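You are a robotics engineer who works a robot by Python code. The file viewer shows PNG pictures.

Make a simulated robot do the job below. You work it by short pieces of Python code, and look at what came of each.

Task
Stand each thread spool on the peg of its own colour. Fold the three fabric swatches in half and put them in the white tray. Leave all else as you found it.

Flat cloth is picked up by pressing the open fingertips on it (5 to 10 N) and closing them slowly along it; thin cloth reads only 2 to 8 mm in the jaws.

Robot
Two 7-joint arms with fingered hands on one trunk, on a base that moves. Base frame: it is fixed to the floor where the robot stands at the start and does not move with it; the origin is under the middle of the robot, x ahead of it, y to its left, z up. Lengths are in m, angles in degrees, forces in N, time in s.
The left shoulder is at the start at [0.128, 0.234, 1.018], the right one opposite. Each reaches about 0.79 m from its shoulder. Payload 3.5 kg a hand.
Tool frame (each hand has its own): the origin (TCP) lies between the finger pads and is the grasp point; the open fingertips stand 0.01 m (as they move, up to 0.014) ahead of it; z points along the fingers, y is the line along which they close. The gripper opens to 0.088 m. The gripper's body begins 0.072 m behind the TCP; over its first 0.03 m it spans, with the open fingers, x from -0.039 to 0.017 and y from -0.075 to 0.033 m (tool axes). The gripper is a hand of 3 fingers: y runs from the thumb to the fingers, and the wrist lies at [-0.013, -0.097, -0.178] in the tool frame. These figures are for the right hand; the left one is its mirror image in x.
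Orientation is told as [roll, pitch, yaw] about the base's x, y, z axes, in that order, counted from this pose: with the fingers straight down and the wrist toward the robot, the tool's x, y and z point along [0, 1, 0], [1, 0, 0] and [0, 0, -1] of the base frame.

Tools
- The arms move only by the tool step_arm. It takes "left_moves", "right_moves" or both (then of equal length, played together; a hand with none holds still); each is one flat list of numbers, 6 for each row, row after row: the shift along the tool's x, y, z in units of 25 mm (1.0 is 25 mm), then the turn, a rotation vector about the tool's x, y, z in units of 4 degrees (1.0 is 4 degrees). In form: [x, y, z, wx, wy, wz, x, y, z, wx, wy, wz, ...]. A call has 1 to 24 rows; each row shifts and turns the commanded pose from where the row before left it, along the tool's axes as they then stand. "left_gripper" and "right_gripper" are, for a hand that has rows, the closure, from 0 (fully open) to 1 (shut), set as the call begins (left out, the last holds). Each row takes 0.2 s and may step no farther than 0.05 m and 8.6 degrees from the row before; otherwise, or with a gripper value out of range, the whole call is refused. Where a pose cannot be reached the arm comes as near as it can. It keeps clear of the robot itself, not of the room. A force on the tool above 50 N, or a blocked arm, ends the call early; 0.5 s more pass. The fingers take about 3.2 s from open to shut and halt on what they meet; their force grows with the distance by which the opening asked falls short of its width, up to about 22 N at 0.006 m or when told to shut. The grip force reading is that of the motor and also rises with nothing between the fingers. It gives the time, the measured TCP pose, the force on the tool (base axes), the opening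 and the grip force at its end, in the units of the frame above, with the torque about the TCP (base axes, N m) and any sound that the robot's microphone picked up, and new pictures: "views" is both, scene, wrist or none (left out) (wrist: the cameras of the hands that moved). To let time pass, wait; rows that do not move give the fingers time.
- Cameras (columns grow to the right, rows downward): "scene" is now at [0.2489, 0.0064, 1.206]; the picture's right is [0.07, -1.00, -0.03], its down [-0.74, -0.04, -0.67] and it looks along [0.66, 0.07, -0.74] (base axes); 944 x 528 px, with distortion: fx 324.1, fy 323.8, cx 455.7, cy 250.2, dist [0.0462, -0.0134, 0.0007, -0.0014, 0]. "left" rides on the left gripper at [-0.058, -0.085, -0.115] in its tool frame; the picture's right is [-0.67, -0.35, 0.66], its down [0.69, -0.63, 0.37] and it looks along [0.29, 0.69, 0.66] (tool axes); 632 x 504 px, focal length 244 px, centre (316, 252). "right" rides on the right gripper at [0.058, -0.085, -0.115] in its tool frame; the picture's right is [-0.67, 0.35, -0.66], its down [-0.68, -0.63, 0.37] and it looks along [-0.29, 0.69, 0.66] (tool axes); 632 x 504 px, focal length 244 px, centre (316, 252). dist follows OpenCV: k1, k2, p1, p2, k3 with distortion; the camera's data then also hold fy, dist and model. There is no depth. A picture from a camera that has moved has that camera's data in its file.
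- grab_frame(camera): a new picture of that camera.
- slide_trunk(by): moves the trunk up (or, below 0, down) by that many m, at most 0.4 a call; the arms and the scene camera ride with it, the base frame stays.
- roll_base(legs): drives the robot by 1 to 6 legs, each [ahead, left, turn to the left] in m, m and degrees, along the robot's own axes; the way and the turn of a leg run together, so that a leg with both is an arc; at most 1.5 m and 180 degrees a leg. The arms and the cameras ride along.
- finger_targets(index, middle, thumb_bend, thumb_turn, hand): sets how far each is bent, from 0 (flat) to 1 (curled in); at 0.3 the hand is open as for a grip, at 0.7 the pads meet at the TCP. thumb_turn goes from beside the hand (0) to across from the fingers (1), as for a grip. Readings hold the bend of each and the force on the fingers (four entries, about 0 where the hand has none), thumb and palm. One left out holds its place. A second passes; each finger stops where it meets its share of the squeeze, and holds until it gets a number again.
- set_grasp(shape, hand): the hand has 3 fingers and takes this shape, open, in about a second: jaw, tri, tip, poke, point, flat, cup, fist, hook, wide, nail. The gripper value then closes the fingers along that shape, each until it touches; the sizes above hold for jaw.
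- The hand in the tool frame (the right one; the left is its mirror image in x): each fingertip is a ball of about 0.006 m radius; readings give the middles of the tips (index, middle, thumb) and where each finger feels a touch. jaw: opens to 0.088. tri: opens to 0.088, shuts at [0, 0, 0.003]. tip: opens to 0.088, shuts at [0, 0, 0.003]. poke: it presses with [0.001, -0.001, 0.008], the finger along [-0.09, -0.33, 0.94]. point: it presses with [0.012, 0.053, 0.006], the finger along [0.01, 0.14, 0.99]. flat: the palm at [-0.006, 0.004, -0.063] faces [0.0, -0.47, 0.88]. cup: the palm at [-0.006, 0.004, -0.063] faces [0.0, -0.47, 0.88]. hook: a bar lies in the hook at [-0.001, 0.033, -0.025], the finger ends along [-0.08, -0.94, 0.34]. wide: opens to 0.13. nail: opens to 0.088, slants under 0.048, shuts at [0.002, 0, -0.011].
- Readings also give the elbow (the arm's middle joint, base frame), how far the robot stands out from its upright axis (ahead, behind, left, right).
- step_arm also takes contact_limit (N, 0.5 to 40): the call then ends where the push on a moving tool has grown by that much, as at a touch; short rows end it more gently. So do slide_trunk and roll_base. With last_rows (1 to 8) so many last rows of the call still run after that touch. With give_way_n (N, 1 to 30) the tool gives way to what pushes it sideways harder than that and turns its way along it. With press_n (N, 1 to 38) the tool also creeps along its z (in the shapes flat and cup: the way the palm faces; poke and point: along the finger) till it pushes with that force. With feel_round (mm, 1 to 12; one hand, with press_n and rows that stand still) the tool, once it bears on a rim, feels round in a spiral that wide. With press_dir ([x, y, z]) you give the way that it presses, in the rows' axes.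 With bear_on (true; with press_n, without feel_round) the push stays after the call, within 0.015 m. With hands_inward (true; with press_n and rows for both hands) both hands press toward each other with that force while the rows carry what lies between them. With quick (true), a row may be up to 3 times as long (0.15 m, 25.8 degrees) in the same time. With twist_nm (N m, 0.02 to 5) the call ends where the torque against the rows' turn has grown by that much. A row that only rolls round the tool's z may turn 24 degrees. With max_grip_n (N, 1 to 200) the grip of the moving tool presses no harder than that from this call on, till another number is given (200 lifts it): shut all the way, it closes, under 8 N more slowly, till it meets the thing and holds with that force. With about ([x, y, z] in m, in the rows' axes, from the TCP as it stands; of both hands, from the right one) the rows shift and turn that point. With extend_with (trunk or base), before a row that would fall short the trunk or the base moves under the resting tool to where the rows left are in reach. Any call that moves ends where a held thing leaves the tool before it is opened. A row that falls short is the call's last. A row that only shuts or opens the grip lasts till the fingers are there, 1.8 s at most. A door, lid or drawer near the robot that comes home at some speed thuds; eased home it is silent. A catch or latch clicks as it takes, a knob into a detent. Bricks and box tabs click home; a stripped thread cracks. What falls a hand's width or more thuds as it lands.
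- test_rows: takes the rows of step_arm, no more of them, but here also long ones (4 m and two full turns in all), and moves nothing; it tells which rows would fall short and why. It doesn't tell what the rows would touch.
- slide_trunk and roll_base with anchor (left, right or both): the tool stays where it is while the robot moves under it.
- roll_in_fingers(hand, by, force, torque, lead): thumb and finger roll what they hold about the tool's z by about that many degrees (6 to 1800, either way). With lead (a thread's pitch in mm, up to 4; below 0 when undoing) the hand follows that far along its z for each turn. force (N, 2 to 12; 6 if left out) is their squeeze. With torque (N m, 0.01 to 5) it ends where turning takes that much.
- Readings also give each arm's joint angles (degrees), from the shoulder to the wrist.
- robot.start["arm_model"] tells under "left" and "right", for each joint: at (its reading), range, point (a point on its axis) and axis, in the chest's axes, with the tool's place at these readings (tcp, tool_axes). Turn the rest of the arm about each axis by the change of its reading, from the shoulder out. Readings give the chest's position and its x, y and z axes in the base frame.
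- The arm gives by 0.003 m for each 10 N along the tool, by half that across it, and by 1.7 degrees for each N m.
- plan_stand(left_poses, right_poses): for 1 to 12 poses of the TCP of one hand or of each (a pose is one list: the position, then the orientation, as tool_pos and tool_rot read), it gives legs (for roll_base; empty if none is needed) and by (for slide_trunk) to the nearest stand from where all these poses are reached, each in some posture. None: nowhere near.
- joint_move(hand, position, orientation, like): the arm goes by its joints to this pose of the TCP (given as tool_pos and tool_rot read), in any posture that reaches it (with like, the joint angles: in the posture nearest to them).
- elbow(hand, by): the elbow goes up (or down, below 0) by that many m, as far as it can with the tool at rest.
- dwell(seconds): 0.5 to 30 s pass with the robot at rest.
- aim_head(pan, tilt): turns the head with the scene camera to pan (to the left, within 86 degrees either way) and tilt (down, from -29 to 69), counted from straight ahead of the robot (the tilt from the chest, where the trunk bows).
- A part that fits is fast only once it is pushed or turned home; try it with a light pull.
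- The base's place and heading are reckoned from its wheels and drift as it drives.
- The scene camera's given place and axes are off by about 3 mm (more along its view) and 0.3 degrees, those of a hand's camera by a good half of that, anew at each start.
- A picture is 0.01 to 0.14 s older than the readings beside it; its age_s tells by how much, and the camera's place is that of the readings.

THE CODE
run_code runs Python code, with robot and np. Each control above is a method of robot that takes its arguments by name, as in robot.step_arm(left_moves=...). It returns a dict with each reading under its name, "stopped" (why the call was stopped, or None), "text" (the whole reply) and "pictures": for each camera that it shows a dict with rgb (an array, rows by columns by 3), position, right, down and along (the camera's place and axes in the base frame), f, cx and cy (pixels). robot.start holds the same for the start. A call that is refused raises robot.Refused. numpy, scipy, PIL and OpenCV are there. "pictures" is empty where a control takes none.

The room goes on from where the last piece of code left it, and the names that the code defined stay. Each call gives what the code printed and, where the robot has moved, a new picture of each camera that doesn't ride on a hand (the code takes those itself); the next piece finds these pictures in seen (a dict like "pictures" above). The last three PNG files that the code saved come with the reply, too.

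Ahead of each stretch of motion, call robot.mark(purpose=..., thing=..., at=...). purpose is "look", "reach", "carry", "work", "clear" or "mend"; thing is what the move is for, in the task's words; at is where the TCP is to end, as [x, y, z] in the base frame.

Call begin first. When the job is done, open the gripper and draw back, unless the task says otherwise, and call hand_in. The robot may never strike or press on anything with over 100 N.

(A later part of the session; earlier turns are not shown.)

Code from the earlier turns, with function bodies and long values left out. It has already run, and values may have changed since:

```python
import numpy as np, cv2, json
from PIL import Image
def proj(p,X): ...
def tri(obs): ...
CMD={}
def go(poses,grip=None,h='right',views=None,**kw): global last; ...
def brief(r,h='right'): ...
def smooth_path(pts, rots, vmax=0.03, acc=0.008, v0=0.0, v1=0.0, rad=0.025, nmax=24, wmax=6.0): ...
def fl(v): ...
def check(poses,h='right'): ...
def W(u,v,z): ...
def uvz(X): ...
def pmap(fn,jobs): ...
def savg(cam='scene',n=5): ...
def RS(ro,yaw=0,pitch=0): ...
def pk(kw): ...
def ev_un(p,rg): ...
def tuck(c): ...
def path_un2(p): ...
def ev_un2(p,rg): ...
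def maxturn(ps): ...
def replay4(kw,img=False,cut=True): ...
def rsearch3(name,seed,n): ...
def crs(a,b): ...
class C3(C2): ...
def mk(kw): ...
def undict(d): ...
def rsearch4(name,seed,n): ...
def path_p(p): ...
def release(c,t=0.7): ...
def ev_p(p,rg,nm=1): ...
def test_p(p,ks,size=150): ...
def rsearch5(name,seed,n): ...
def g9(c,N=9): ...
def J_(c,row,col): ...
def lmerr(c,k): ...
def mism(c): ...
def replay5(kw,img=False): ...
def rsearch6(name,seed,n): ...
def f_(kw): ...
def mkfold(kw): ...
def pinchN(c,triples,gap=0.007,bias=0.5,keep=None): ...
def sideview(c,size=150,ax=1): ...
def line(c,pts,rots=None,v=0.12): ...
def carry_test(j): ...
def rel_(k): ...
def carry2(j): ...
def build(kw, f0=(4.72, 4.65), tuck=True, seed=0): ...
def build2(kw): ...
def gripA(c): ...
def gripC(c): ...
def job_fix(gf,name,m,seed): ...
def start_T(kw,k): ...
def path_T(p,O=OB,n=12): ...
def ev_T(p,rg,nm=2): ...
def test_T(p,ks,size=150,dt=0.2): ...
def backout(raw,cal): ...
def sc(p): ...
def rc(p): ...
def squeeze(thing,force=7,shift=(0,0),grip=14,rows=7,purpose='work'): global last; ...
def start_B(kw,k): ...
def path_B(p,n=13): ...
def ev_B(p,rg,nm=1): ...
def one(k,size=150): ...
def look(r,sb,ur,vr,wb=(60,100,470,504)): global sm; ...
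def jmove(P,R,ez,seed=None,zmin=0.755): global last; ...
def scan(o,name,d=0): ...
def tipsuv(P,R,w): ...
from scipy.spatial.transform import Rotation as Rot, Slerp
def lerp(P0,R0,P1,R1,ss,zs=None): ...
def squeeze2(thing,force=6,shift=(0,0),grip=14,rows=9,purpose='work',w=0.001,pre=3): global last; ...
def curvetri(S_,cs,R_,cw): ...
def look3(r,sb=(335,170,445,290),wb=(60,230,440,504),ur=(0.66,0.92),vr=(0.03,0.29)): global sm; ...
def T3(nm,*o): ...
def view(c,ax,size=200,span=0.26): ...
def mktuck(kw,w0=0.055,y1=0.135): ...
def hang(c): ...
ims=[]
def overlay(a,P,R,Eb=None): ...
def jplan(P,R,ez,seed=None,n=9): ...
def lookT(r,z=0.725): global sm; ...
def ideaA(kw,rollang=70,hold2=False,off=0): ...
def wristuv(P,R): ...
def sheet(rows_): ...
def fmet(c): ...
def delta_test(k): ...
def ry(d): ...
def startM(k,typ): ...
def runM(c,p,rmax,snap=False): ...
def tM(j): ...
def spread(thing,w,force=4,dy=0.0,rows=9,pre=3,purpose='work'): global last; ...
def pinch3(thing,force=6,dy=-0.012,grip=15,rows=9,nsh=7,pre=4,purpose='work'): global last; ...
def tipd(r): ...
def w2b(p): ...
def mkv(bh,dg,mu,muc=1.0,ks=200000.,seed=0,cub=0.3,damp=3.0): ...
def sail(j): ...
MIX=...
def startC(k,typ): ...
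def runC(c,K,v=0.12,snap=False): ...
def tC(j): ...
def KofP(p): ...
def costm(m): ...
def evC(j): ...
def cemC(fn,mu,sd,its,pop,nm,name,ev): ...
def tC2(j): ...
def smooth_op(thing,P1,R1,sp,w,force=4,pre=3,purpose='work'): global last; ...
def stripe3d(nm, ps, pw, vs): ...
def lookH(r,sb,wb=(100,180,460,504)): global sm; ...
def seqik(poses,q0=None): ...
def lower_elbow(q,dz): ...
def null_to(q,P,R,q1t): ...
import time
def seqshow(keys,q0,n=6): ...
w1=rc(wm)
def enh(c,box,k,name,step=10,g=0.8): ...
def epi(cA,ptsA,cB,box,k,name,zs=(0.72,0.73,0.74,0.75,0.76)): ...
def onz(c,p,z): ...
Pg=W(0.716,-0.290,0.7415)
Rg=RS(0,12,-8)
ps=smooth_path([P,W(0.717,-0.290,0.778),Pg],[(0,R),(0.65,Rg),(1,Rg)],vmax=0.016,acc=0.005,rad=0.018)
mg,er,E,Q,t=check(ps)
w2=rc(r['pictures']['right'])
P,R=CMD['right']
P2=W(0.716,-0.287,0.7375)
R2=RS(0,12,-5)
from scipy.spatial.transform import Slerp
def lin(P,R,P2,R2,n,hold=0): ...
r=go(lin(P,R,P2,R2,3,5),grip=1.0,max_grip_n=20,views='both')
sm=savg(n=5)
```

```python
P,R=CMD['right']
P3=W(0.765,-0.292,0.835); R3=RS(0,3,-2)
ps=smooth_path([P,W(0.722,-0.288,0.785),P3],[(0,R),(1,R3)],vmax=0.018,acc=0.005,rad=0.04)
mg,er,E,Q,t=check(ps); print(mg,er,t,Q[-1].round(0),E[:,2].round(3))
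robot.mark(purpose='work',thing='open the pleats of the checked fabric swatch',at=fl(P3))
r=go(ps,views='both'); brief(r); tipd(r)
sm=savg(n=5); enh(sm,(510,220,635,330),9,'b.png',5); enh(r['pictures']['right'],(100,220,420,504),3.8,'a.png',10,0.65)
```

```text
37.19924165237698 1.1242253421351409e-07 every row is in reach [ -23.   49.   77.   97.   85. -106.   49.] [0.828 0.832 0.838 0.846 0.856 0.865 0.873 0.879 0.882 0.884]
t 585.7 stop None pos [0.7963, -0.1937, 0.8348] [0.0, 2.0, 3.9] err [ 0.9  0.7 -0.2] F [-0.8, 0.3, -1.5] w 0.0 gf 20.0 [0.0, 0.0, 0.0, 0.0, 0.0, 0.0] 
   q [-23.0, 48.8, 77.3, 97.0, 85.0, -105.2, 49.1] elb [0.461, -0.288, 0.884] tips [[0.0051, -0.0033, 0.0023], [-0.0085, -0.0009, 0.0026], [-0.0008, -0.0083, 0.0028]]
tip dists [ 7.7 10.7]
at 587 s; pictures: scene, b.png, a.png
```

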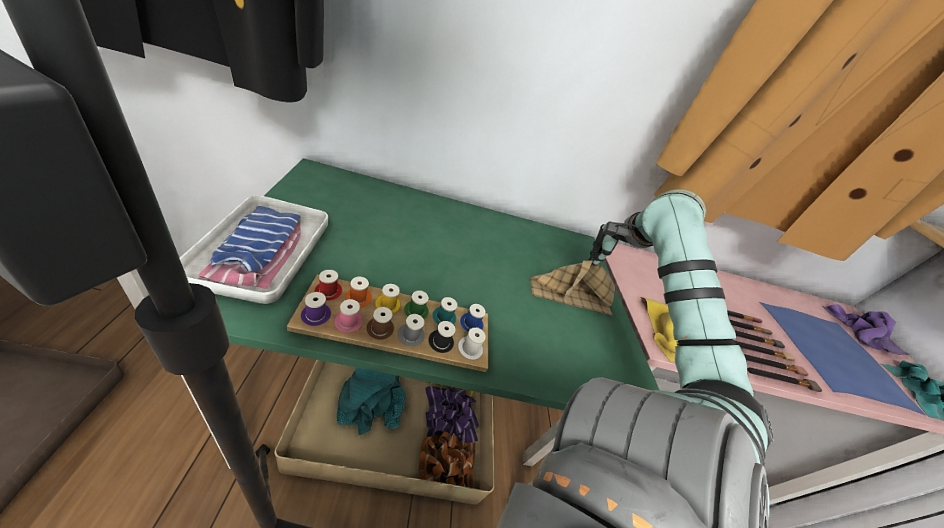

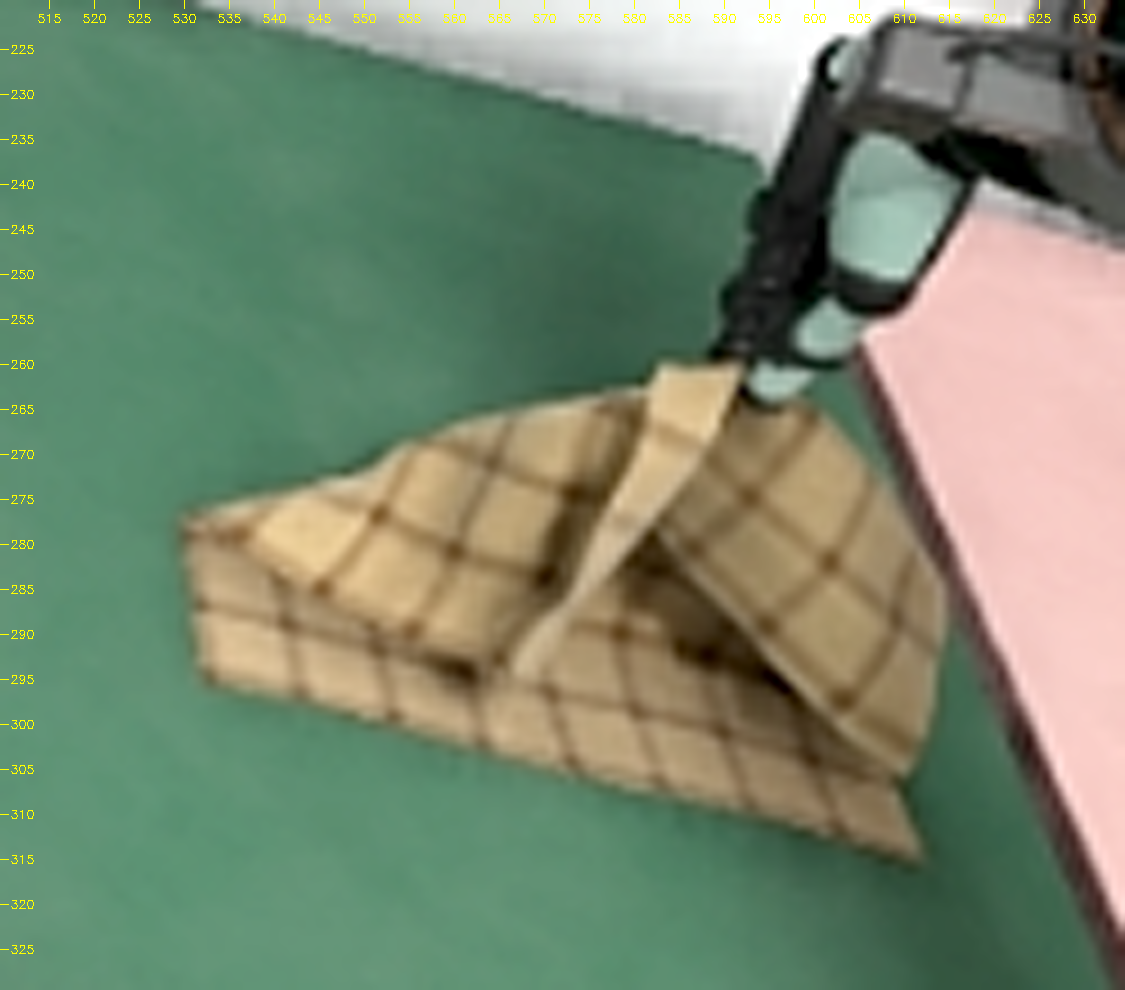

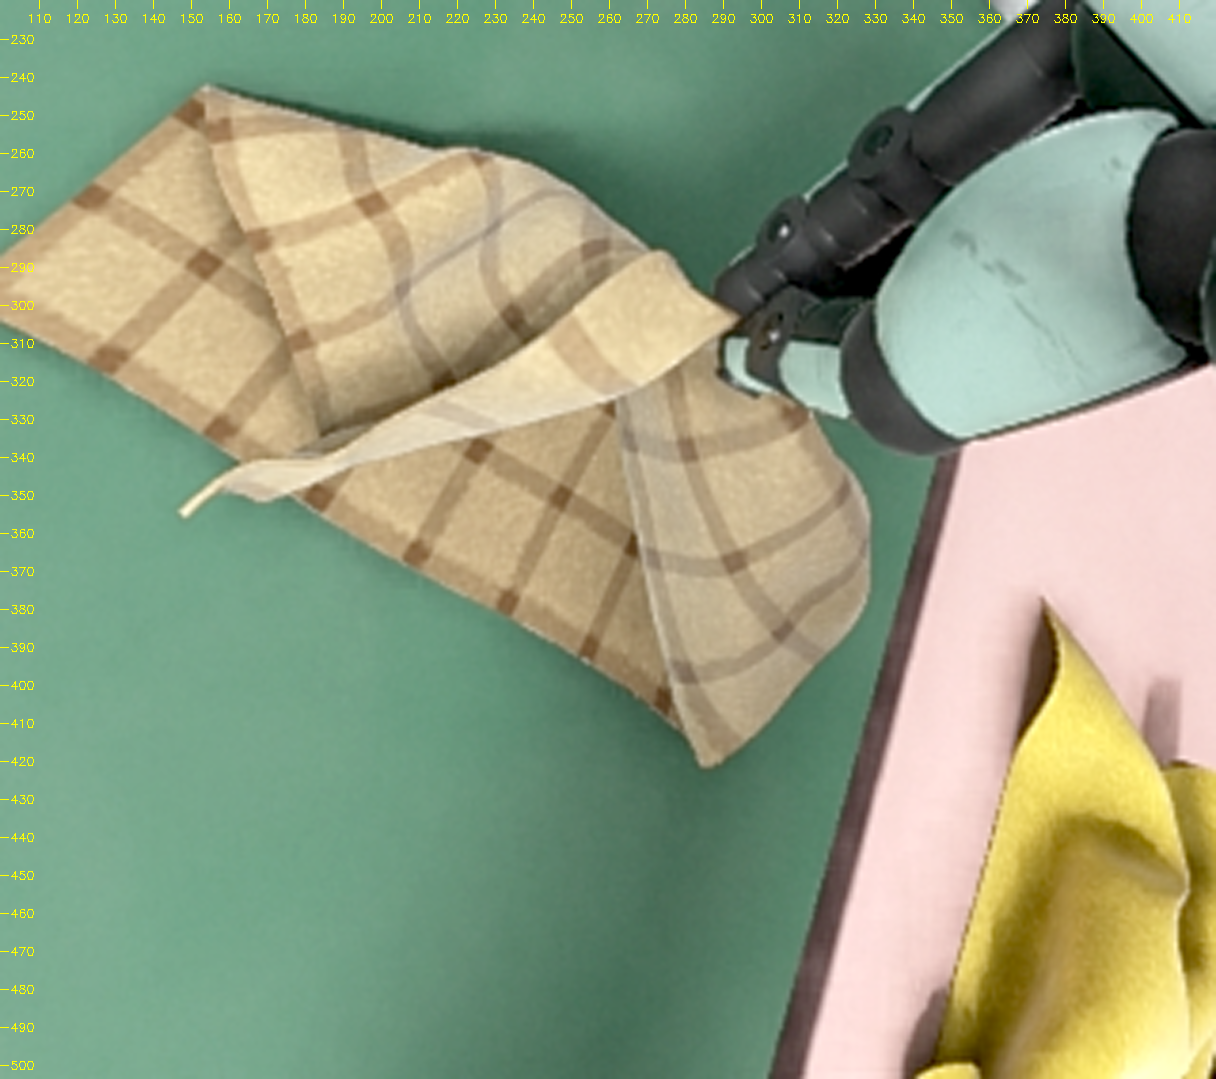

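```python
wm=savg('right',n=6); w3_=rc(wm); sm=savg(n=8); s3=sc(sm); r_c3=r
enh(sm,(520,245,625,325),12,'b.png',5); enh(wm,(80,225,350,435),4.6,'a.png',10,0.7)
print(MIX)
import os; print(os.cpu_count(), os.listdir('.'))
```

```text
[{'bh': 0.008, 'dg': 'T', 'mu': 1.0025014618726902, 'muc': 2.1734993425520397, 'ks': 120000.0, 'seed': 0, 'cub': 0.4, 'damp': 4.143205520352566}, {'bh': 0.022, 'dg': 'F', 'mu': 0.6269653511908282, 'muc': 1.451727097335381, 'ks': 120000.0, 'seed': 1, 'cub': 0.4, 'damp': 4.633892821679995}, {'bh': 0.012, 'dg': 'T', 'mu': 0.6226375969512226, 'muc': 0.8828881082361857, 'ks': 60000.0, 'seed': 2, 'cub': 0.4, 'damp': 5.609476446351951}, {'bh': 0.016, 'dg': 'F', 'mu': 0.717255100834912, 'muc': 1.5394108387827414, 'ks': 200000.0, 'seed': 3, 'cub': 0.4, 'damp': 6.896744773037021}, {'bh': 0.02, 'dg': 'T', 'mu': 1.0488388040542744, 'muc': 2.23519276393486, 'ks': 60000.0, 'seed': 4, 'cub': 0.4, 'damp': 4.97209207492697}, {'bh': 0.01, 'dg': 'F', 'mu': 0.938344675915533, 'muc': 0.9033646120286953, 'ks': 120000.0, 'seed': 5, 'cub': 0.4, 'damp': 5.222384467682893}, {'bh': 0.024, 'dg': 'T', 'mu': 0.7357258022650508, 'muc': 2.2954069946693676, 'ks': 60000.0, 'seed': 6, 'cub': 0.4, 'damp': 5.71672613208546}, {'bh': 0.014, 'dg': 'F', 'mu': 1.0350442511637516, 'muc': 1.1864414927735438, 'ks': 60000.0, 'seed': 7, 'cub': 0.4, 'damp': 6.5817929576565035}]
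2 ['f4.txt', 'xC.txt', 'now.json', 'pm_299828135.pkl', '.link', 'left0.png', 'tA.txt', 'u1.txt', 'pA.txt', '.new', 'a.png', 'fit6.txt', 'f1.txt', 'cem1.txt', '.mark', 'tB.txt', 'tD.txt', 'tC.txt', 'c.png', 'un.txt', 'fit3.txt', 'z0.png', 'f2.txt', 'fit.txt', 'g1.txt', 'cemC.pkl', '.shown', 'd.png', 'right0.png', 'fit4.txt', 'nA.txt', 'mycloth.py', 'xA.txt', 'printed.txt', 'nB.txt', 'f5.txt', 'f6.txt', '__pycache__', 'u2.txt', 'pics', 'f3.txt', 'cem2.txt', 'pB.txt', 'fit2.txt', 'f7.txt', 'bC.txt', 'bD.txt', 'b.png', 'fit5.txt']
at 587 s; pictures: b.png, a.png
```

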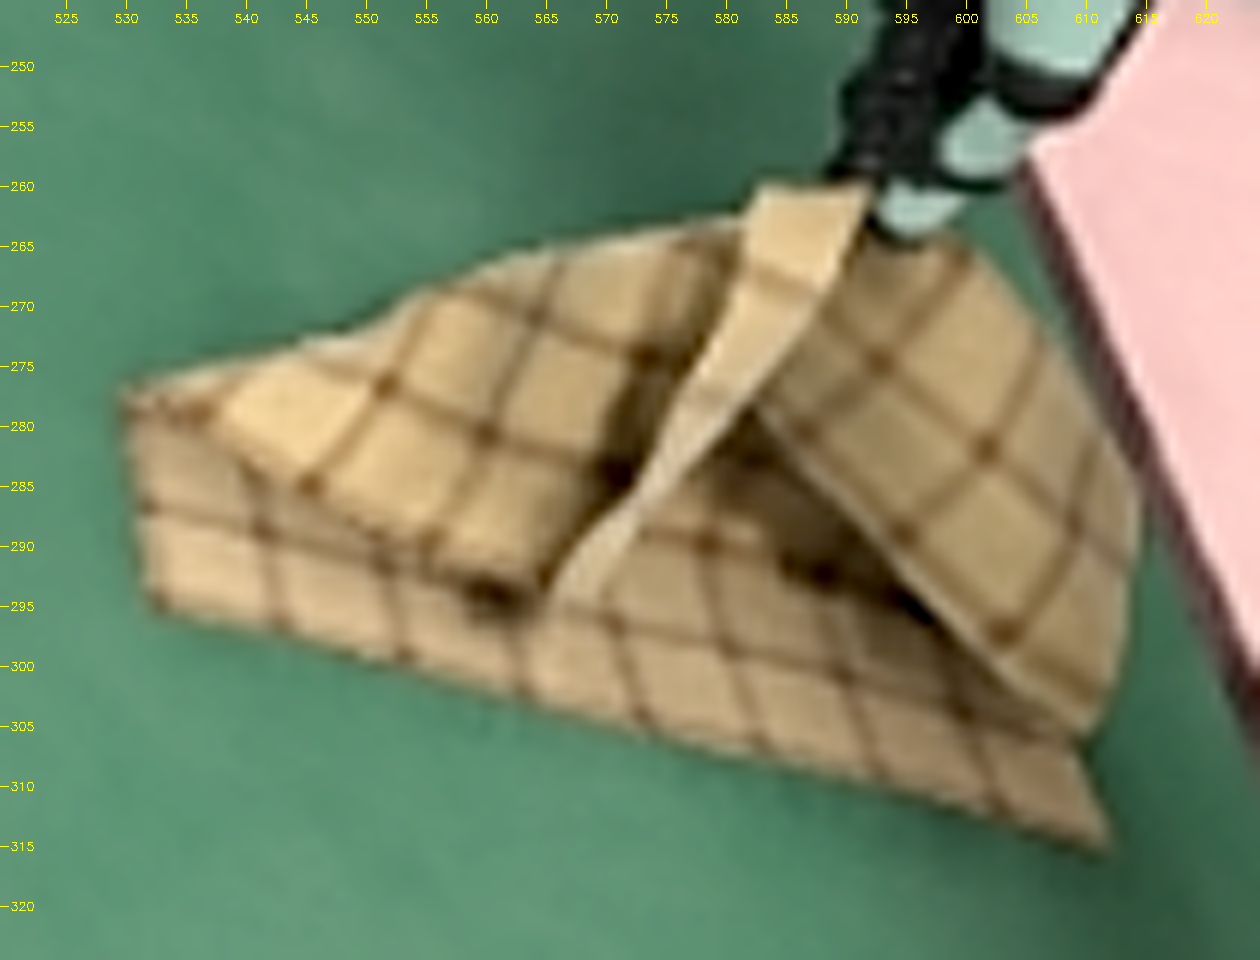

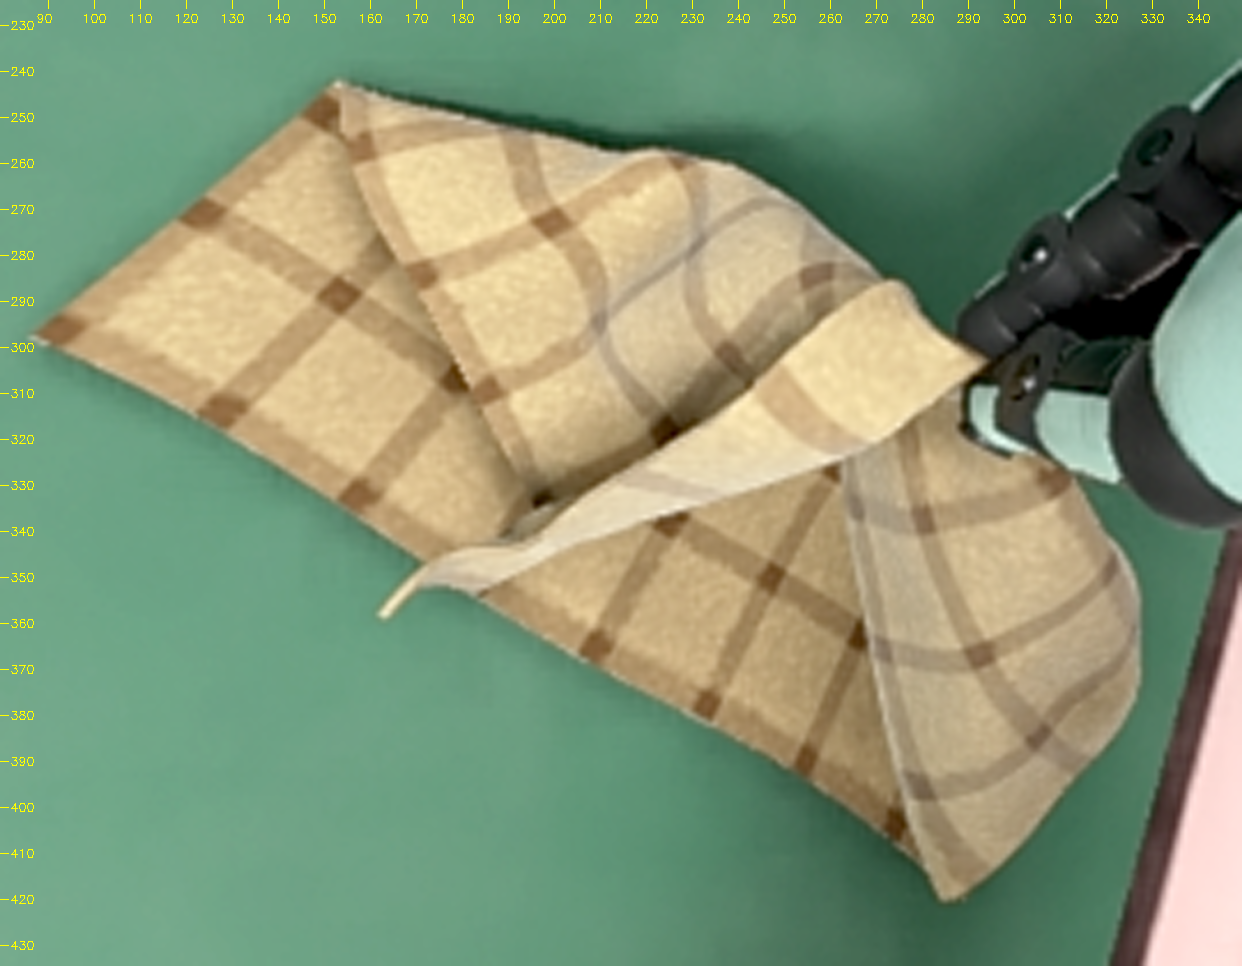

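```python
print([c.__name__ for c in C3.__mro__])
L3={'(0,0)':((533,294.5),(93,296.5)),'(1,0)':((531.7,286.7),(123.5,271)),'(2,0)':((530.5,279),(149.5,249)),'(3,0)':((536,279),(158,257)),'(4,0)':((545.5,285),(172,284)),'(5,0)':((555,290),(185,309)),'(6,0)':((560.5,294),(197,333)),
'(4,1)':((551.5,276.7),(199,272.5)),'(5,1)':((560,280.7),(209.5,294)),'(6,1)':((571,283.7),(224.5,318)),'(4,2)':((556.5,268.7),(227,260)),'(5,2)':((564.5,271.5),(232,278)),'(6,2)':((573.5,274.3),(238,302)),'(6,3)':((578,265),(257.5,284)),
'B':((565.5,294.5),(163,358)),'e3':((582.7,260),(274,286)),'A':((610,305),(286,420)),'(7,7)':((603,297.3),(280,395.5)),'(7,6)':((595,289),(270,366)),'(7,5)':((586.5,280.5),(265,335)),'r(6,7)':((609,288),(305,385)),'r(6,6)':((601.7,282),(293,366.5)),'r(6,5)':((593,274.7),(280,337.5)),'r(5,5)':((599,267),(308,329)),'(0,8)':((612,315),(285,418)),'(1,5)':((579.5,298),(247,349.5))}
for k,(a,b) in L3.items(): T3(k,(s3,a),(w3_,b))
```

```text
['C3', 'C2', 'object']
(0,0) [ 0.7275 -0.1953  0.72  ] [0.  0.1]
(1,0) [ 0.753  -0.1955  0.7189] [0.  0.1]
(2,0) [ 0.7791 -0.1957  0.7184] [0.  0.1]
(3,0) [ 0.7747 -0.2057  0.7265] [0.1 0.2]
(4,0) [ 0.7634 -0.2284  0.7255] [0. 0.]
(5,0) [ 0.7521 -0.2494  0.7276] [0.  0.1]
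(6,0) [ 0.7443 -0.2664  0.7251] [1.6 4.3]
(4,1) [ 0.7777 -0.2378  0.7429] [0. 0.]
(5,1) [ 0.7666 -0.2551  0.7469] [0.1 0.2]
(6,1) [ 0.7542 -0.2745  0.7568] [0.2 0.5]
(4,2) [ 0.7962 -0.2477  0.7554] [0.1 0.2]
(5,2) [ 0.7799 -0.2589  0.7664] [0.1 0.5]
(6,2) [ 0.7614 -0.2706  0.7795] [0.1 0.3]
(6,3) [ 0.7694 -0.2701  0.8028] [0.6 1.8]
B [ 0.7126 -0.2541  0.7575] [0.7 2.1]
e3 [ 0.7676 -0.2737  0.8196] [0.4 1.3]
A [ 0.7168 -0.3611  0.7562] [0.4 1.1]
(7,7) [ 0.7278 -0.3431  0.7635] [0.3 0.9]
(7,6) [ 0.7393 -0.3212  0.7715] [0.2 0.6]
(7,5) [ 0.7545 -0.3026  0.7768] [0.2 0.4]
r(6,7) [ 0.7379 -0.347   0.7855] [0.1 0.4]
r(6,6) [ 0.7412 -0.3256  0.7943] [0.2 0.6]
r(6,5) [ 0.7498 -0.3031  0.8012] [0.1 0.2]
r(5,5) [ 0.7581 -0.3095  0.8197] [0.3 0.9]
(0,8) [ 0.7224 -0.3859  0.7217] [0.7 1.7]
(1,5) [ 0.7555 -0.3176  0.7185] [0.3 0.8]
at 587 s; pictures: none, as the robot has not moved
```

```python
G0=np.zeros((9,9,3))
for i in range(3):
    for j in range(9): G0[i,j]=[0.7245+0.0252*i,-0.1925-0.0245*j,0.719]
cols=[[(.7747,-.2057,.7265),(.7634,-.2284,.7255),(.7521,-.2494,.7276),(.740,-.268,.731),(.722,-.268,.745),(.7126,-.2541,.7575)],
[(.793,-.225,.728),(.7777,-.2378,.7429),(.7666,-.2551,.7469),(.7542,-.2745,.7568),(.738,-.278,.767),(.730,-.258,.775)],
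[(.802,-.244,.731),(.7962,-.2477,.7554),(.7799,-.2589,.7664),(.7614,-.2706,.7795),(.75,-.283,.79),(.747,-.265,.797)],
[(.802,-.268,.731),(.797,-.268,.757),(.787,-.272,.78),(.7694,-.2701,.8028),(.76,-.284,.812),(.7676,-.2737,.8196)],
[(.80,-.292,.733),(.79,-.29,.757),(.775,-.288,.778),(.765,-.286,.80),(.757,-.288,.82),(.765,-.288,.837)],
[(.795,-.315,.735),(.776,-.31,.757),(.7545,-.3026,.7768),(.7498,-.3031,.8012),(.7581,-.3095,.8197),(.772,-.305,.837)],
[(.78,-.338,.735),(.76,-.33,.755),(.7393,-.3212,.7715),(.7412,-.3256,.7943),(.757,-.333,.81),(.78,-.325,.82)],
[(.765,-.36,.735),(.745,-.352,.748),(.7278,-.3431,.7635),(.7379,-.347,.7855),(.76,-.352,.795),(.783,-.345,.802)],
[(.755,-.385,.735),(.735,-.373,.742),(.7168,-.3611,.7562),(.735,-.37,.772),(.758,-.372,.778),(.782,-.365,.783)]]
for j in range(9): G0[3:,j]=cols[j]
obs={(0,0):'(0,0)',(1,0):'(1,0)',(2,0):'(2,0)',(3,0):'(3,0)',(4,0):'(4,0)',(5,0):'(5,0)',(4,1):'(4,1)',(5,1):'(5,1)',(6,1):'(6,1)',(4,2):'(4,2)',(5,2):'(5,2)',(6,2):'(6,2)',(6,3):'(6,3)',(5,7):'(7,7)',(5,6):'(7,6)',(5,5):'(7,5)',(6,7):'r(6,7)',(6,6):'r(6,6)',(6,5):'r(6,5)',(7,5):'r(5,5)',(1,5):'(1,5)'}
OB=[(i+0.12,j+0.12,uvz(tri([(s3,np.array(L3[k][0],float)),(w3_,np.array(L3[k][1],float))])[0])) for (i,j),k in obs.items()]
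OB+=[(8,0,np.array([.7126,-.2541,.7575])),(8,3.6,np.array([.7676,-.2737,.8196])),(5.1,8,np.array([.7168,-.3611,.7562])),(0,8,np.array([.7234,-.389,.719])),(7.7,4.55,np.array([0.761,-0.296,0.832]))]
def bil(G,a,b):
    i=min(int(a),7); j=min(int(b),7); s,t=a-i,b-j; return (1-s)*(1-t)*G[i,j]+s*(1-t)*G[i+1,j]+(1-s)*t*G[i,j+1]+s*t*G[i+1,j+1]
from scipy.optimize import least_squares
def fitG(G0,OB,wd=(0.3,0.3),wo=0.5,wp=0.05,h=0.0245):
    def res(x):
        G=x.reshape(9,9,3); n=lambda d: np.linalg.norm(d,axis=-1).ravel()
        return 1000*np.r_[n(G[1:]-G[:-1])-h,n(G[:,1:]-G[:,:-1])-h,wd[0]*(n(G[1:,1:]-G[:-1,:-1])-h*2**.5),wd[1]*(n(G[1:,:-1]-G[:-1,1:])-h*2**.5),wo*np.ravel([bil(G,a,b)-X for a,b,X in OB]),wp*(G-G0).ravel(),2*np.minimum(G[...,2]-0.719,0).ravel()]
    o=least_squares(res,G0.ravel(),max_nfev=60); G=o.x.reshape(9,9,3); print('cost',round(o.cost,1),'obs err',np.round([1000*np.linalg.norm(bil(G,a,b)-X) for a,b,X in OB]).astype(int)); return G
GF={'a':fitG(G0,OB,(1,0.02)),'b':fitG(G0,OB,(0.02,1))}
def overG(G,c,box,k):
    x0,y0,x1,y1=box; im=cv2.resize(c['rgb'][y0:y1,x0:x1],None,fx=k,fy=k,interpolation=cv2.INTER_CUBIC)
    p=np.array([[ (np.ravel(proj(c,W(*G[i,j])))-[x0-0.5,y0-0.5])*k for j in range(9)] for i in range(9)]).astype(np.int32)
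    for i in range(9): cv2.polylines(im,[p[i]],False,(255,0,0) if i==8 else (0,0,255),2 if i==8 else 1); cv2.polylines(im,[p[:,i].copy()],False,(255,255,0) if i in(0,8) else (0,255,255),2 if i in (0,8) else 1)
    return im
Image.fromarray(np.vstack([np.hstack([overG(GF[k],w3_,(80,225,350,435),3)[:600,:810],overG(GF[k],s3,(520,248,625,323),8)[:600,:840]]) for k in 'ab'])).save('a.png')
```

```text
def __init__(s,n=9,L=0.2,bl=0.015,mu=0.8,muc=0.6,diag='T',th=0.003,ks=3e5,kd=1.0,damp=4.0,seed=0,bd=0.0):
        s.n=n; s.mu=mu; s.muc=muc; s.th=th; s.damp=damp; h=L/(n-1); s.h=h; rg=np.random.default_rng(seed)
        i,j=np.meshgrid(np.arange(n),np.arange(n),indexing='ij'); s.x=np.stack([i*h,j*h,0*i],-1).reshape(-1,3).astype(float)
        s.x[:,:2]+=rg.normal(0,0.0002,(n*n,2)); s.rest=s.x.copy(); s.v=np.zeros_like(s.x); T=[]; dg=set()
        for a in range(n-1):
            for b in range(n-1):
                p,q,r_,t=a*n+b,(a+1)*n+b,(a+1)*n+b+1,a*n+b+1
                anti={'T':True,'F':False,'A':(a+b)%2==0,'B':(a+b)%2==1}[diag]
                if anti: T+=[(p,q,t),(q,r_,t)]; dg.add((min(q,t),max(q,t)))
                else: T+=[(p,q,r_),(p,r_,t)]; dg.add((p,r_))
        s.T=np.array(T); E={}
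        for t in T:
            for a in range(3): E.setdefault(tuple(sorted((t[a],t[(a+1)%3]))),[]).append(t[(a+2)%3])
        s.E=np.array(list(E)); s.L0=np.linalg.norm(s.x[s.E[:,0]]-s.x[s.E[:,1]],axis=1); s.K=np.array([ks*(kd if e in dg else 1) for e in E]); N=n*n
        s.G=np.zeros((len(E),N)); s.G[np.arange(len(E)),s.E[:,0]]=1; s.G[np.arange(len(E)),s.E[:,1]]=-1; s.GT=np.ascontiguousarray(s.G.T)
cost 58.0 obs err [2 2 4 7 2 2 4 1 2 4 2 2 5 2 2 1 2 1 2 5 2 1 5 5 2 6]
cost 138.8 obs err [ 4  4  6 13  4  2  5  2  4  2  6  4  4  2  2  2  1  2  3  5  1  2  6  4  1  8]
at 587 s; pictures: a.png
```

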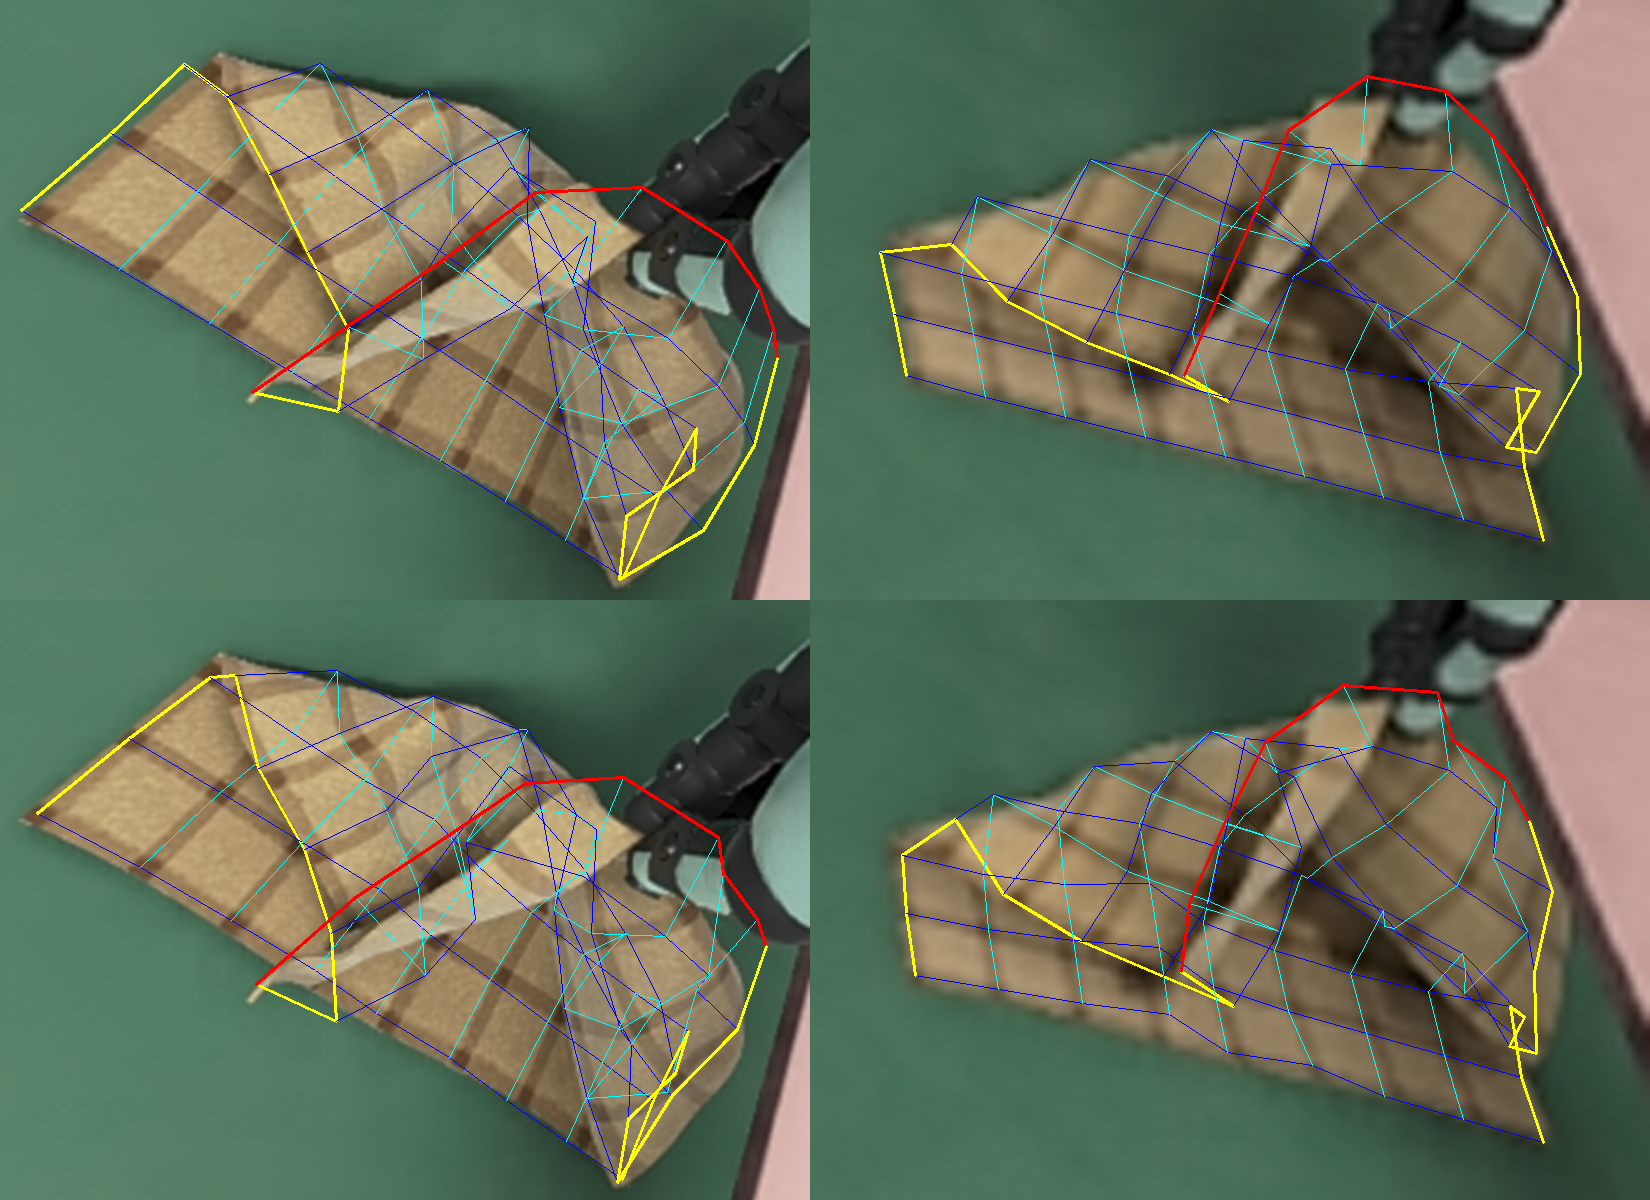

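```python
T3('grip',(s3,(592,260)),(w3_,(294,304)))
T3('e3',(s3,(581,266.5)),(w3_,(246,305))); T3('r3',(s3,(588,269.5)),(w3_,(262,322))); T3('e2',(s3,(576.5,277)),(w3_,(215,328))); T3('r2',(s3,(580.5,278)),(w3_,(232,335.5)))
OB2=OB[:-5]+[(8,0,np.array([.7126,-.2541,.7575])),(8,4,np.array([.7676,-.2737,.8196])),(5.1,8,np.array([.7168,-.3611,.7562])),(0,8,np.array([.7234,-.389,.719])),(7.0,4.0,np.array([0.760,-0.289,0.834]))]
G1=G0.copy()
G1[6:,4]=[(.765,-.286,.81),(.76,-.289,.834),(.772,-.275,.82)]; G1[7:,3]=[(.745,-.285,.815),(.754,-.268,.80)]; G1[7:,2]=[(.737,-.282,.792),(.742,-.262,.785)]; G1[7:,1]=[(.73,-.28,.768),(.727,-.258,.77)]
G1[8,5:]=[(.78,-.298,.815),(.781,-.322,.808),(.783,-.343,.797),(.78,-.363,.783)]
GF={'a':fitG(G1,OB2,(1,0.02),wo=0.4),'b':fitG(G1,OB2,(0.02,1),wo=0.4),'c':fitG(G1,OB2,(0.25,0.25),wo=0.4)}
Image.fromarray(np.vstack([np.hstack([overG(GF[k],w3_,(80,225,350,435),3)[:600,:810],overG(GF[k],s3,(520,248,625,323),8)[:600,:840]]) for k in 'ac'])).save('a.png')
```

```text
grip [ 0.7588 -0.286   0.8323] [0.3 1. ]
e3 [ 0.7475 -0.2661  0.8164] [0.1 0.5]
r3 [ 0.7449 -0.2812  0.8155] [0.3 1. ]
e2 [ 0.7333 -0.263   0.7965] [0.2 0.6]
r2 [ 0.736  -0.2747  0.7943] [0.4 1.3]
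cost 62.6 obs err [ 2  2  4  8  2  3  5  2  3  6  3  2  5  3  2  2  3  0  1  2  2  0 11  4  2 11]
cost 102.7 obs err [ 5  5  7 14  6  2  6  2  5  3  7  5  3  3  2  3  1  1  2  3  1  0  9  4  1  8]
cost 57.6 obs err [ 2  1  4 10  2  1  2  2  2  2  4  1  3  2  1  1  1  0  1  2  1  0  8  3  1  6]
at 587 s; pictures: a.png
```

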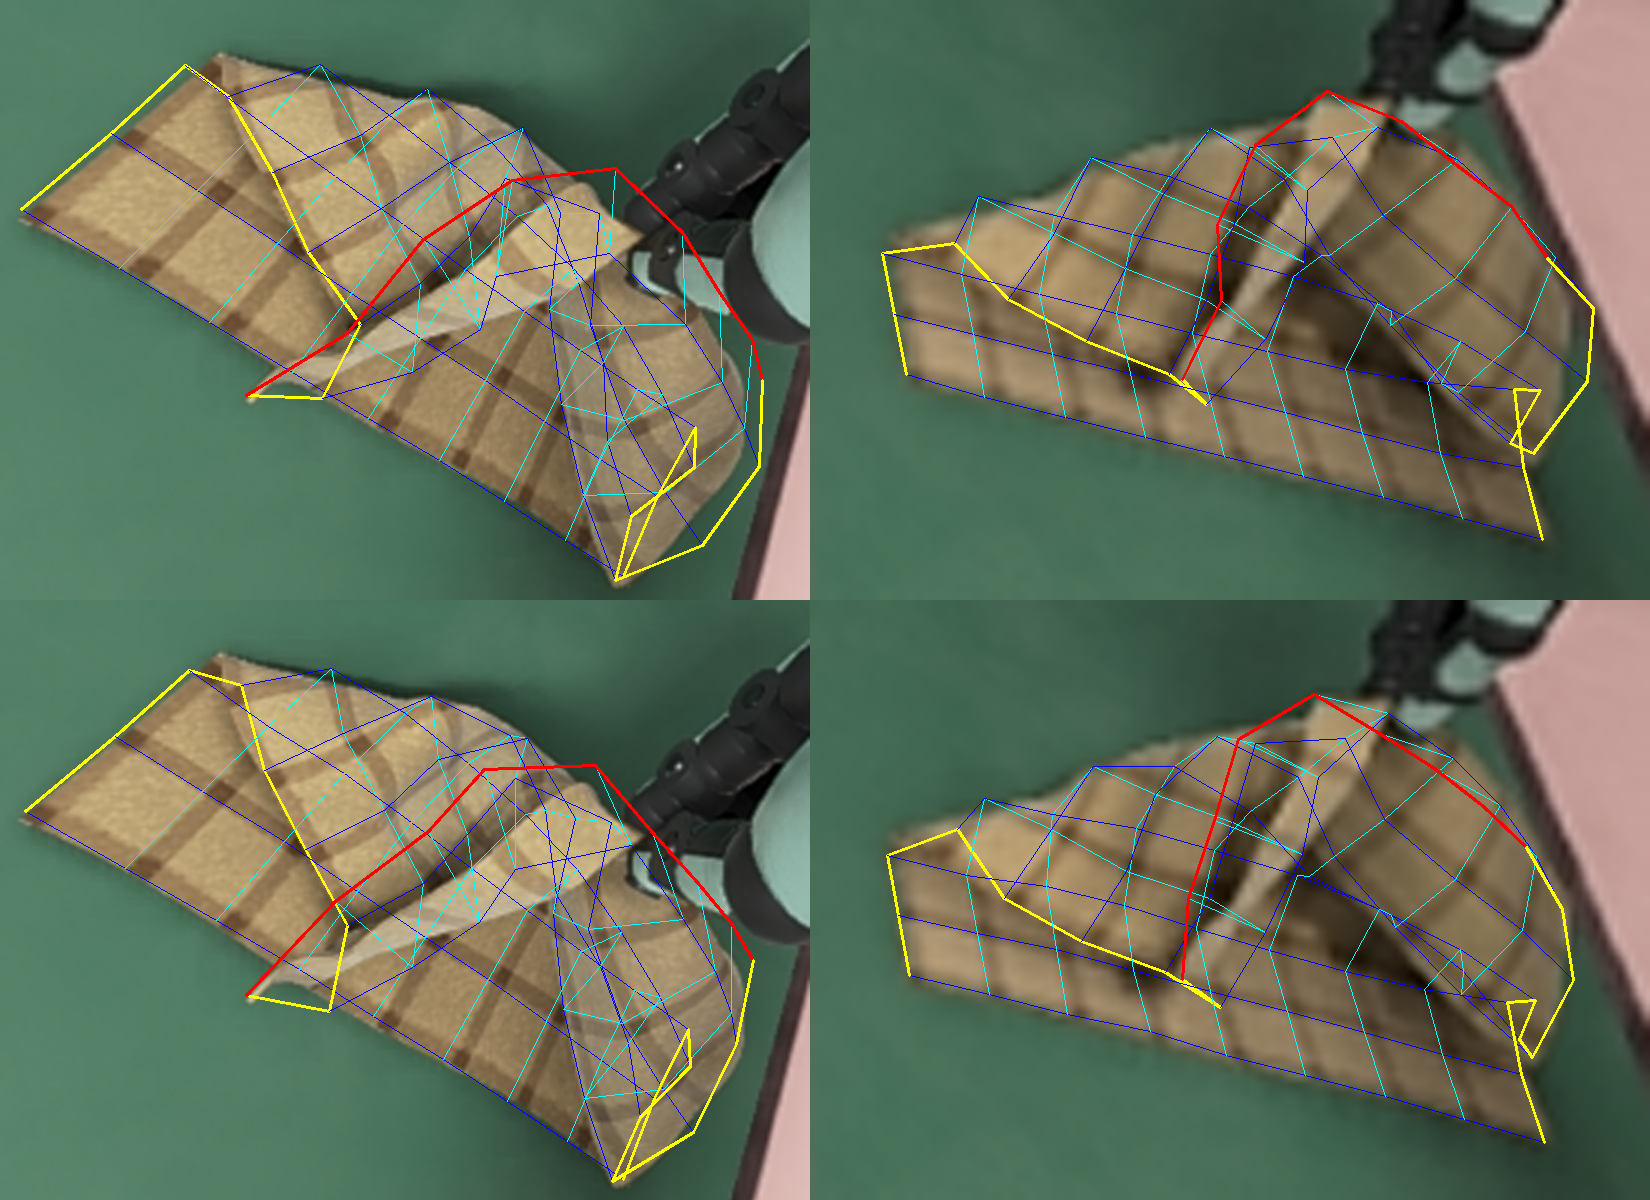

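```python
OB3=OB2+[(8,3.12,np.array([.7475,-.2661,.8164])),(8,2.12,np.array([.7333,-.263,.7965])),(7.4,3.12,np.array([.7449,-.2812,.8155])),(7.45,2.12,np.array([.736,-.2747,.7943]))]
G1[7:,3]=[(.748,-.289,.813),(.747,-.266,.815)]; G1[7:,2]=[(.742,-.284,.79),(.733,-.263,.796)]; G1[7:,1]=[(.735,-.28,.765),(.722,-.259,.776)]
GF={'a':fitG(G1,OB3,(1,0.02),wo=0.4),'b':fitG(G1,OB3,(0.02,1),wo=0.4)}
# model frame: x=u-0.725, y=v+0.389 (column index reversed), z=z-0.719
def g2m(G): return (G[:,::-1]-[0.725,-0.389,0.719]).reshape(-1,3)
def m2g(c): return c.x.reshape(9,9,3)[:,::-1]+[0.725,-0.389,0.719]
NI=lambda i,j:i*9+(8-j)
def startK(k,hold):
    m=MIX[k]; c=mkv(**m); G=GF['a' if m['dg']=='T' else 'b']
    c.x=g2m(G).copy(); c.x[:,2]=np.maximum(c.x[:,2],0); c.P=np.array([0.765-0.725,-0.292+0.389,0.835-0.719]); c.R=np.eye(3)
    c.keep([NI(*h) for h in hold]); d=c.damp; c.damp=40; c.move(c.P,t=0.3); c.damp=d; c.move(c.P,t=0.7); return c
t0=time.time()
HOLD=[[(7,4)],[(7,4),(8,4)],[(7,4),(7,5)],[(7,4),(8,4)],[(7,4)],[(7,4),(7,5)],[(7,4),(8,4)],[(7,4)]]
SK=pmap(lambda k: startK(k,HOLD[k]),list(range(8))); print(time.time()-t0)
print([round(1000*np.mean([np.linalg.norm(bil(m2g(c),a,b)-X) for a,b,X in OB3]),1) for c in SK])
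ims=[overG(m2g(c),s3,(520,248,625,323),4) for c in SK]
Image.fromarray(np.vstack([np.hstack(ims[:4]),np.hstack(ims[4:])])).save('a.png')
```

```text
cost 86.3 obs err [ 2  2  4  9  3  2  4  2  4  7  5  4  8  3  2  3  2  0  1  3  2  0  6  5  2 10  5  3  8  4]
cost 126.2 obs err [ 5  5  7 14  6  2  6  3  6  4  7  5  5  3  3  5  1  2  4  4  1  3  8  5  2  9  2  2  6  2]
Traceback (most recent call last):
  File "code321", line 14, in <module>
    SK=pmap(lambda k: startK(k,HOLD[k]),list(range(8))); print(time.time()-t0)
  File "code82", line 5, in pmap
    a=[fn(j) for j in jobs[:h]]; os.waitpid(pid,0); b=pickle.load(open(f,'rb')); os.remove(f); return a+b
                                                      ~~~~~~~~~~~^^^^^^^^^^^^^^
EOFError: Ran out of input
at 587 s; pictures: none, as the robot has not moved
```

```python
t0=time.time()
SK=[startK(k,HOLD[k]) for k in range(8)]; print(time.time()-t0)
print([round(1000*np.mean([np.linalg.norm(bil(m2g(c),a,b)-X) for a,b,X in OB3]),1) for c in SK])
ims=[overG(m2g(c),s3,(520,248,625,323),4) for c in SK]
Image.fromarray(np.vstack([np.hstack(ims[:4]),np.hstack(ims[4:])])).save('a.png')
```

```text
3.5055899620056152
[np.float64(17.5), np.float64(16.6), np.float64(10.8), np.float64(13.4), np.float64(20.4), np.float64(12.5), np.float64(18.4), np.float64(14.8)]
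at 587 s; pictures: a.png
```

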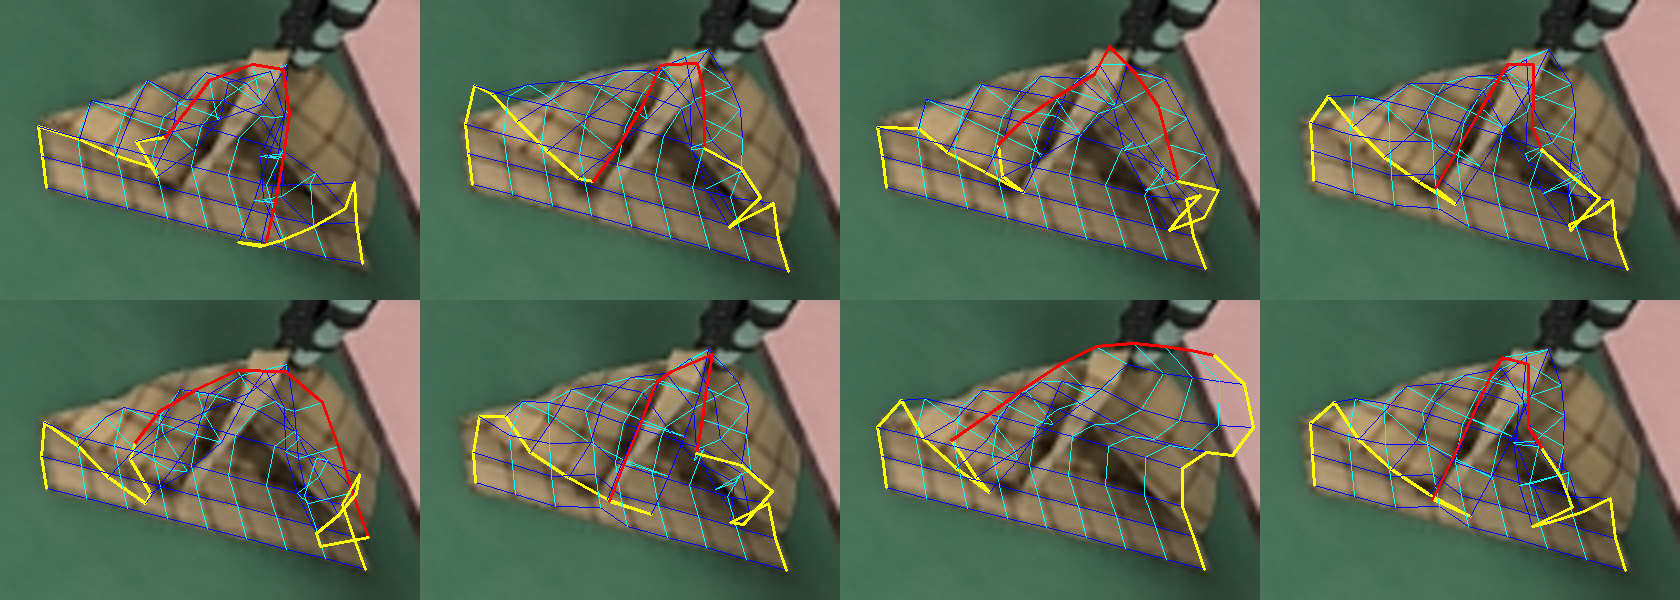

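```python
def startP(m,hold):
    c=mkv(**m); G=GF['a' if m['dg']=='T' else 'b']
    c.x=g2m(G).copy(); c.x[:,2]=np.maximum(c.x[:,2],0); c.P=np.array([0.765-0.725,-0.292+0.389,0.835-0.719]); c.R=np.eye(3)
    c.keep([NI(*h) for h in hold]); d=c.damp; c.damp=40; c.move(c.P,t=0.3); c.damp=d; c.move(c.P,t=0.6); return c
HS=[[(7,4)],[(7,4),(8,4)],[(7,4),(7,5)],[(7,4),(7,5),(8,4)],[(7,4),(8,4),(8,5)],[(7,4),(7,5),(8,4),(8,5)]]
def jobP(sd):
    rg=np.random.default_rng(sd); m=dict(bh=rg.uniform(0.012,0.034),dg=['T','F','A','B'][rg.integers(4)] if rg.random()<0.3 else 'TF'[rg.integers(2)],mu=rg.uniform(0.6,1.1),muc=rg.uniform(0.8,2.2),ks=[60000.,120000.,200000.][rg.integers(3)],seed=sd,cub=rg.uniform(0,0.6),damp=rg.uniform(4,7)); h=int(rg.integers(6))
    try:
        c=startP(m,HS[h]); e=1000*np.mean([np.linalg.norm(bil(m2g(c),a,b)-X) for a,b,X in OB3])
    except Exception: e=99
    return (float(e) if np.isfinite(e) else 99,m,h)
t0=time.time(); RP=pmap(jobP,list(range(160))); RP.sort(key=lambda a:a[0]); print(time.time()-t0)
for e,m,h in RP[:16]: print(round(e,1),{k:(round(v,3) if isinstance(v,float) else v) for k,v in m.items()},h)
SK=[startP(m,HS[h]) for e,m,h in RP[:8]]
ims=[overG(m2g(c),s3,(520,248,625,323),4) for c in SK]
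Image.fromarray(np.vstack([np.hstack(ims[:4]),np.hstack(ims[4:])])).save('a.png')
```

```text
30.793707370758057
8.7 {'bh': 0.016, 'dg': 'T', 'mu': 0.802, 'muc': 1.756, 'ks': 200000.0, 'seed': 36, 'cub': 0.307, 'damp': 5.606} 2
8.7 {'bh': 0.012, 'dg': 'T', 'mu': 0.767, 'muc': 1.761, 'ks': 200000.0, 'seed': 150, 'cub': 0.439, 'damp': 6.474} 3
8.9 {'bh': 0.015, 'dg': 'T', 'mu': 0.786, 'muc': 1.97, 'ks': 60000.0, 'seed': 136, 'cub': 0.304, 'damp': 6.837} 3
8.9 {'bh': 0.016, 'dg': 'T', 'mu': 0.761, 'muc': 1.761, 'ks': 120000.0, 'seed': 32, 'cub': 0.583, 'damp': 6.9} 4
8.9 {'bh': 0.016, 'dg': 'T', 'mu': 0.749, 'muc': 1.759, 'ks': 200000.0, 'seed': 102, 'cub': 0.278, 'damp': 6.674} 4
8.9 {'bh': 0.016, 'dg': 'T', 'mu': 1.075, 'muc': 1.511, 'ks': 200000.0, 'seed': 116, 'cub': 0.359, 'damp': 4.9} 5
8.9 {'bh': 0.013, 'dg': 'T', 'mu': 0.714, 'muc': 2.118, 'ks': 120000.0, 'seed': 65, 'cub': 0.357, 'damp': 4.837} 3
9.1 {'bh': 0.014, 'dg': 'T', 'mu': 0.891, 'muc': 0.932, 'ks': 200000.0, 'seed': 3, 'cub': 0.26, 'damp': 5.437} 1
9.2 {'bh': 0.016, 'dg': 'T', 'mu': 0.784, 'muc': 0.803, 'ks': 60000.0, 'seed': 25, 'cub': 0.116, 'damp': 6.973} 3
9.5 {'bh': 0.018, 'dg': 'T', 'mu': 0.69, 'muc': 1.29, 'ks': 60000.0, 'seed': 12, 'cub': 0.138, 'damp': 6.011} 3
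9.8 {'bh': 0.022, 'dg': 'B', 'mu': 0.804, 'muc': 1.855, 'ks': 60000.0, 'seed': 130, 'cub': 0.274, 'damp': 4.028} 5
9.9 {'bh': 0.017, 'dg': 'T', 'mu': 0.896, 'muc': 1.896, 'ks': 60000.0, 'seed': 30, 'cub': 0.521, 'damp': 4.979} 4
10.0 {'bh': 0.012, 'dg': 'T', 'mu': 0.926, 'muc': 1.478, 'ks': 60000.0, 'seed': 34, 'cub': 0.473, 'damp': 6.642} 2
10.3 {'bh': 0.019, 'dg': 'B', 'mu': 1.095, 'muc': 2.009, 'ks': 60000.0, 'seed': 60, 'cub': 0.33, 'damp': 6.905} 5
10.7 {'bh': 0.018, 'dg': 'T', 'mu': 0.746, 'muc': 1.969, 'ks': 200000.0, 'seed': 91, 'cub': 0.543, 'damp': 4.853} 4
10.8 {'bh': 0.015, 'dg': 'F', 'mu': 0.614, 'muc': 1.007, 'ks': 120000.0, 'seed': 11, 'cub': 0.557, 'damp': 4.211} 3
at 587 s; pictures: a.png
```

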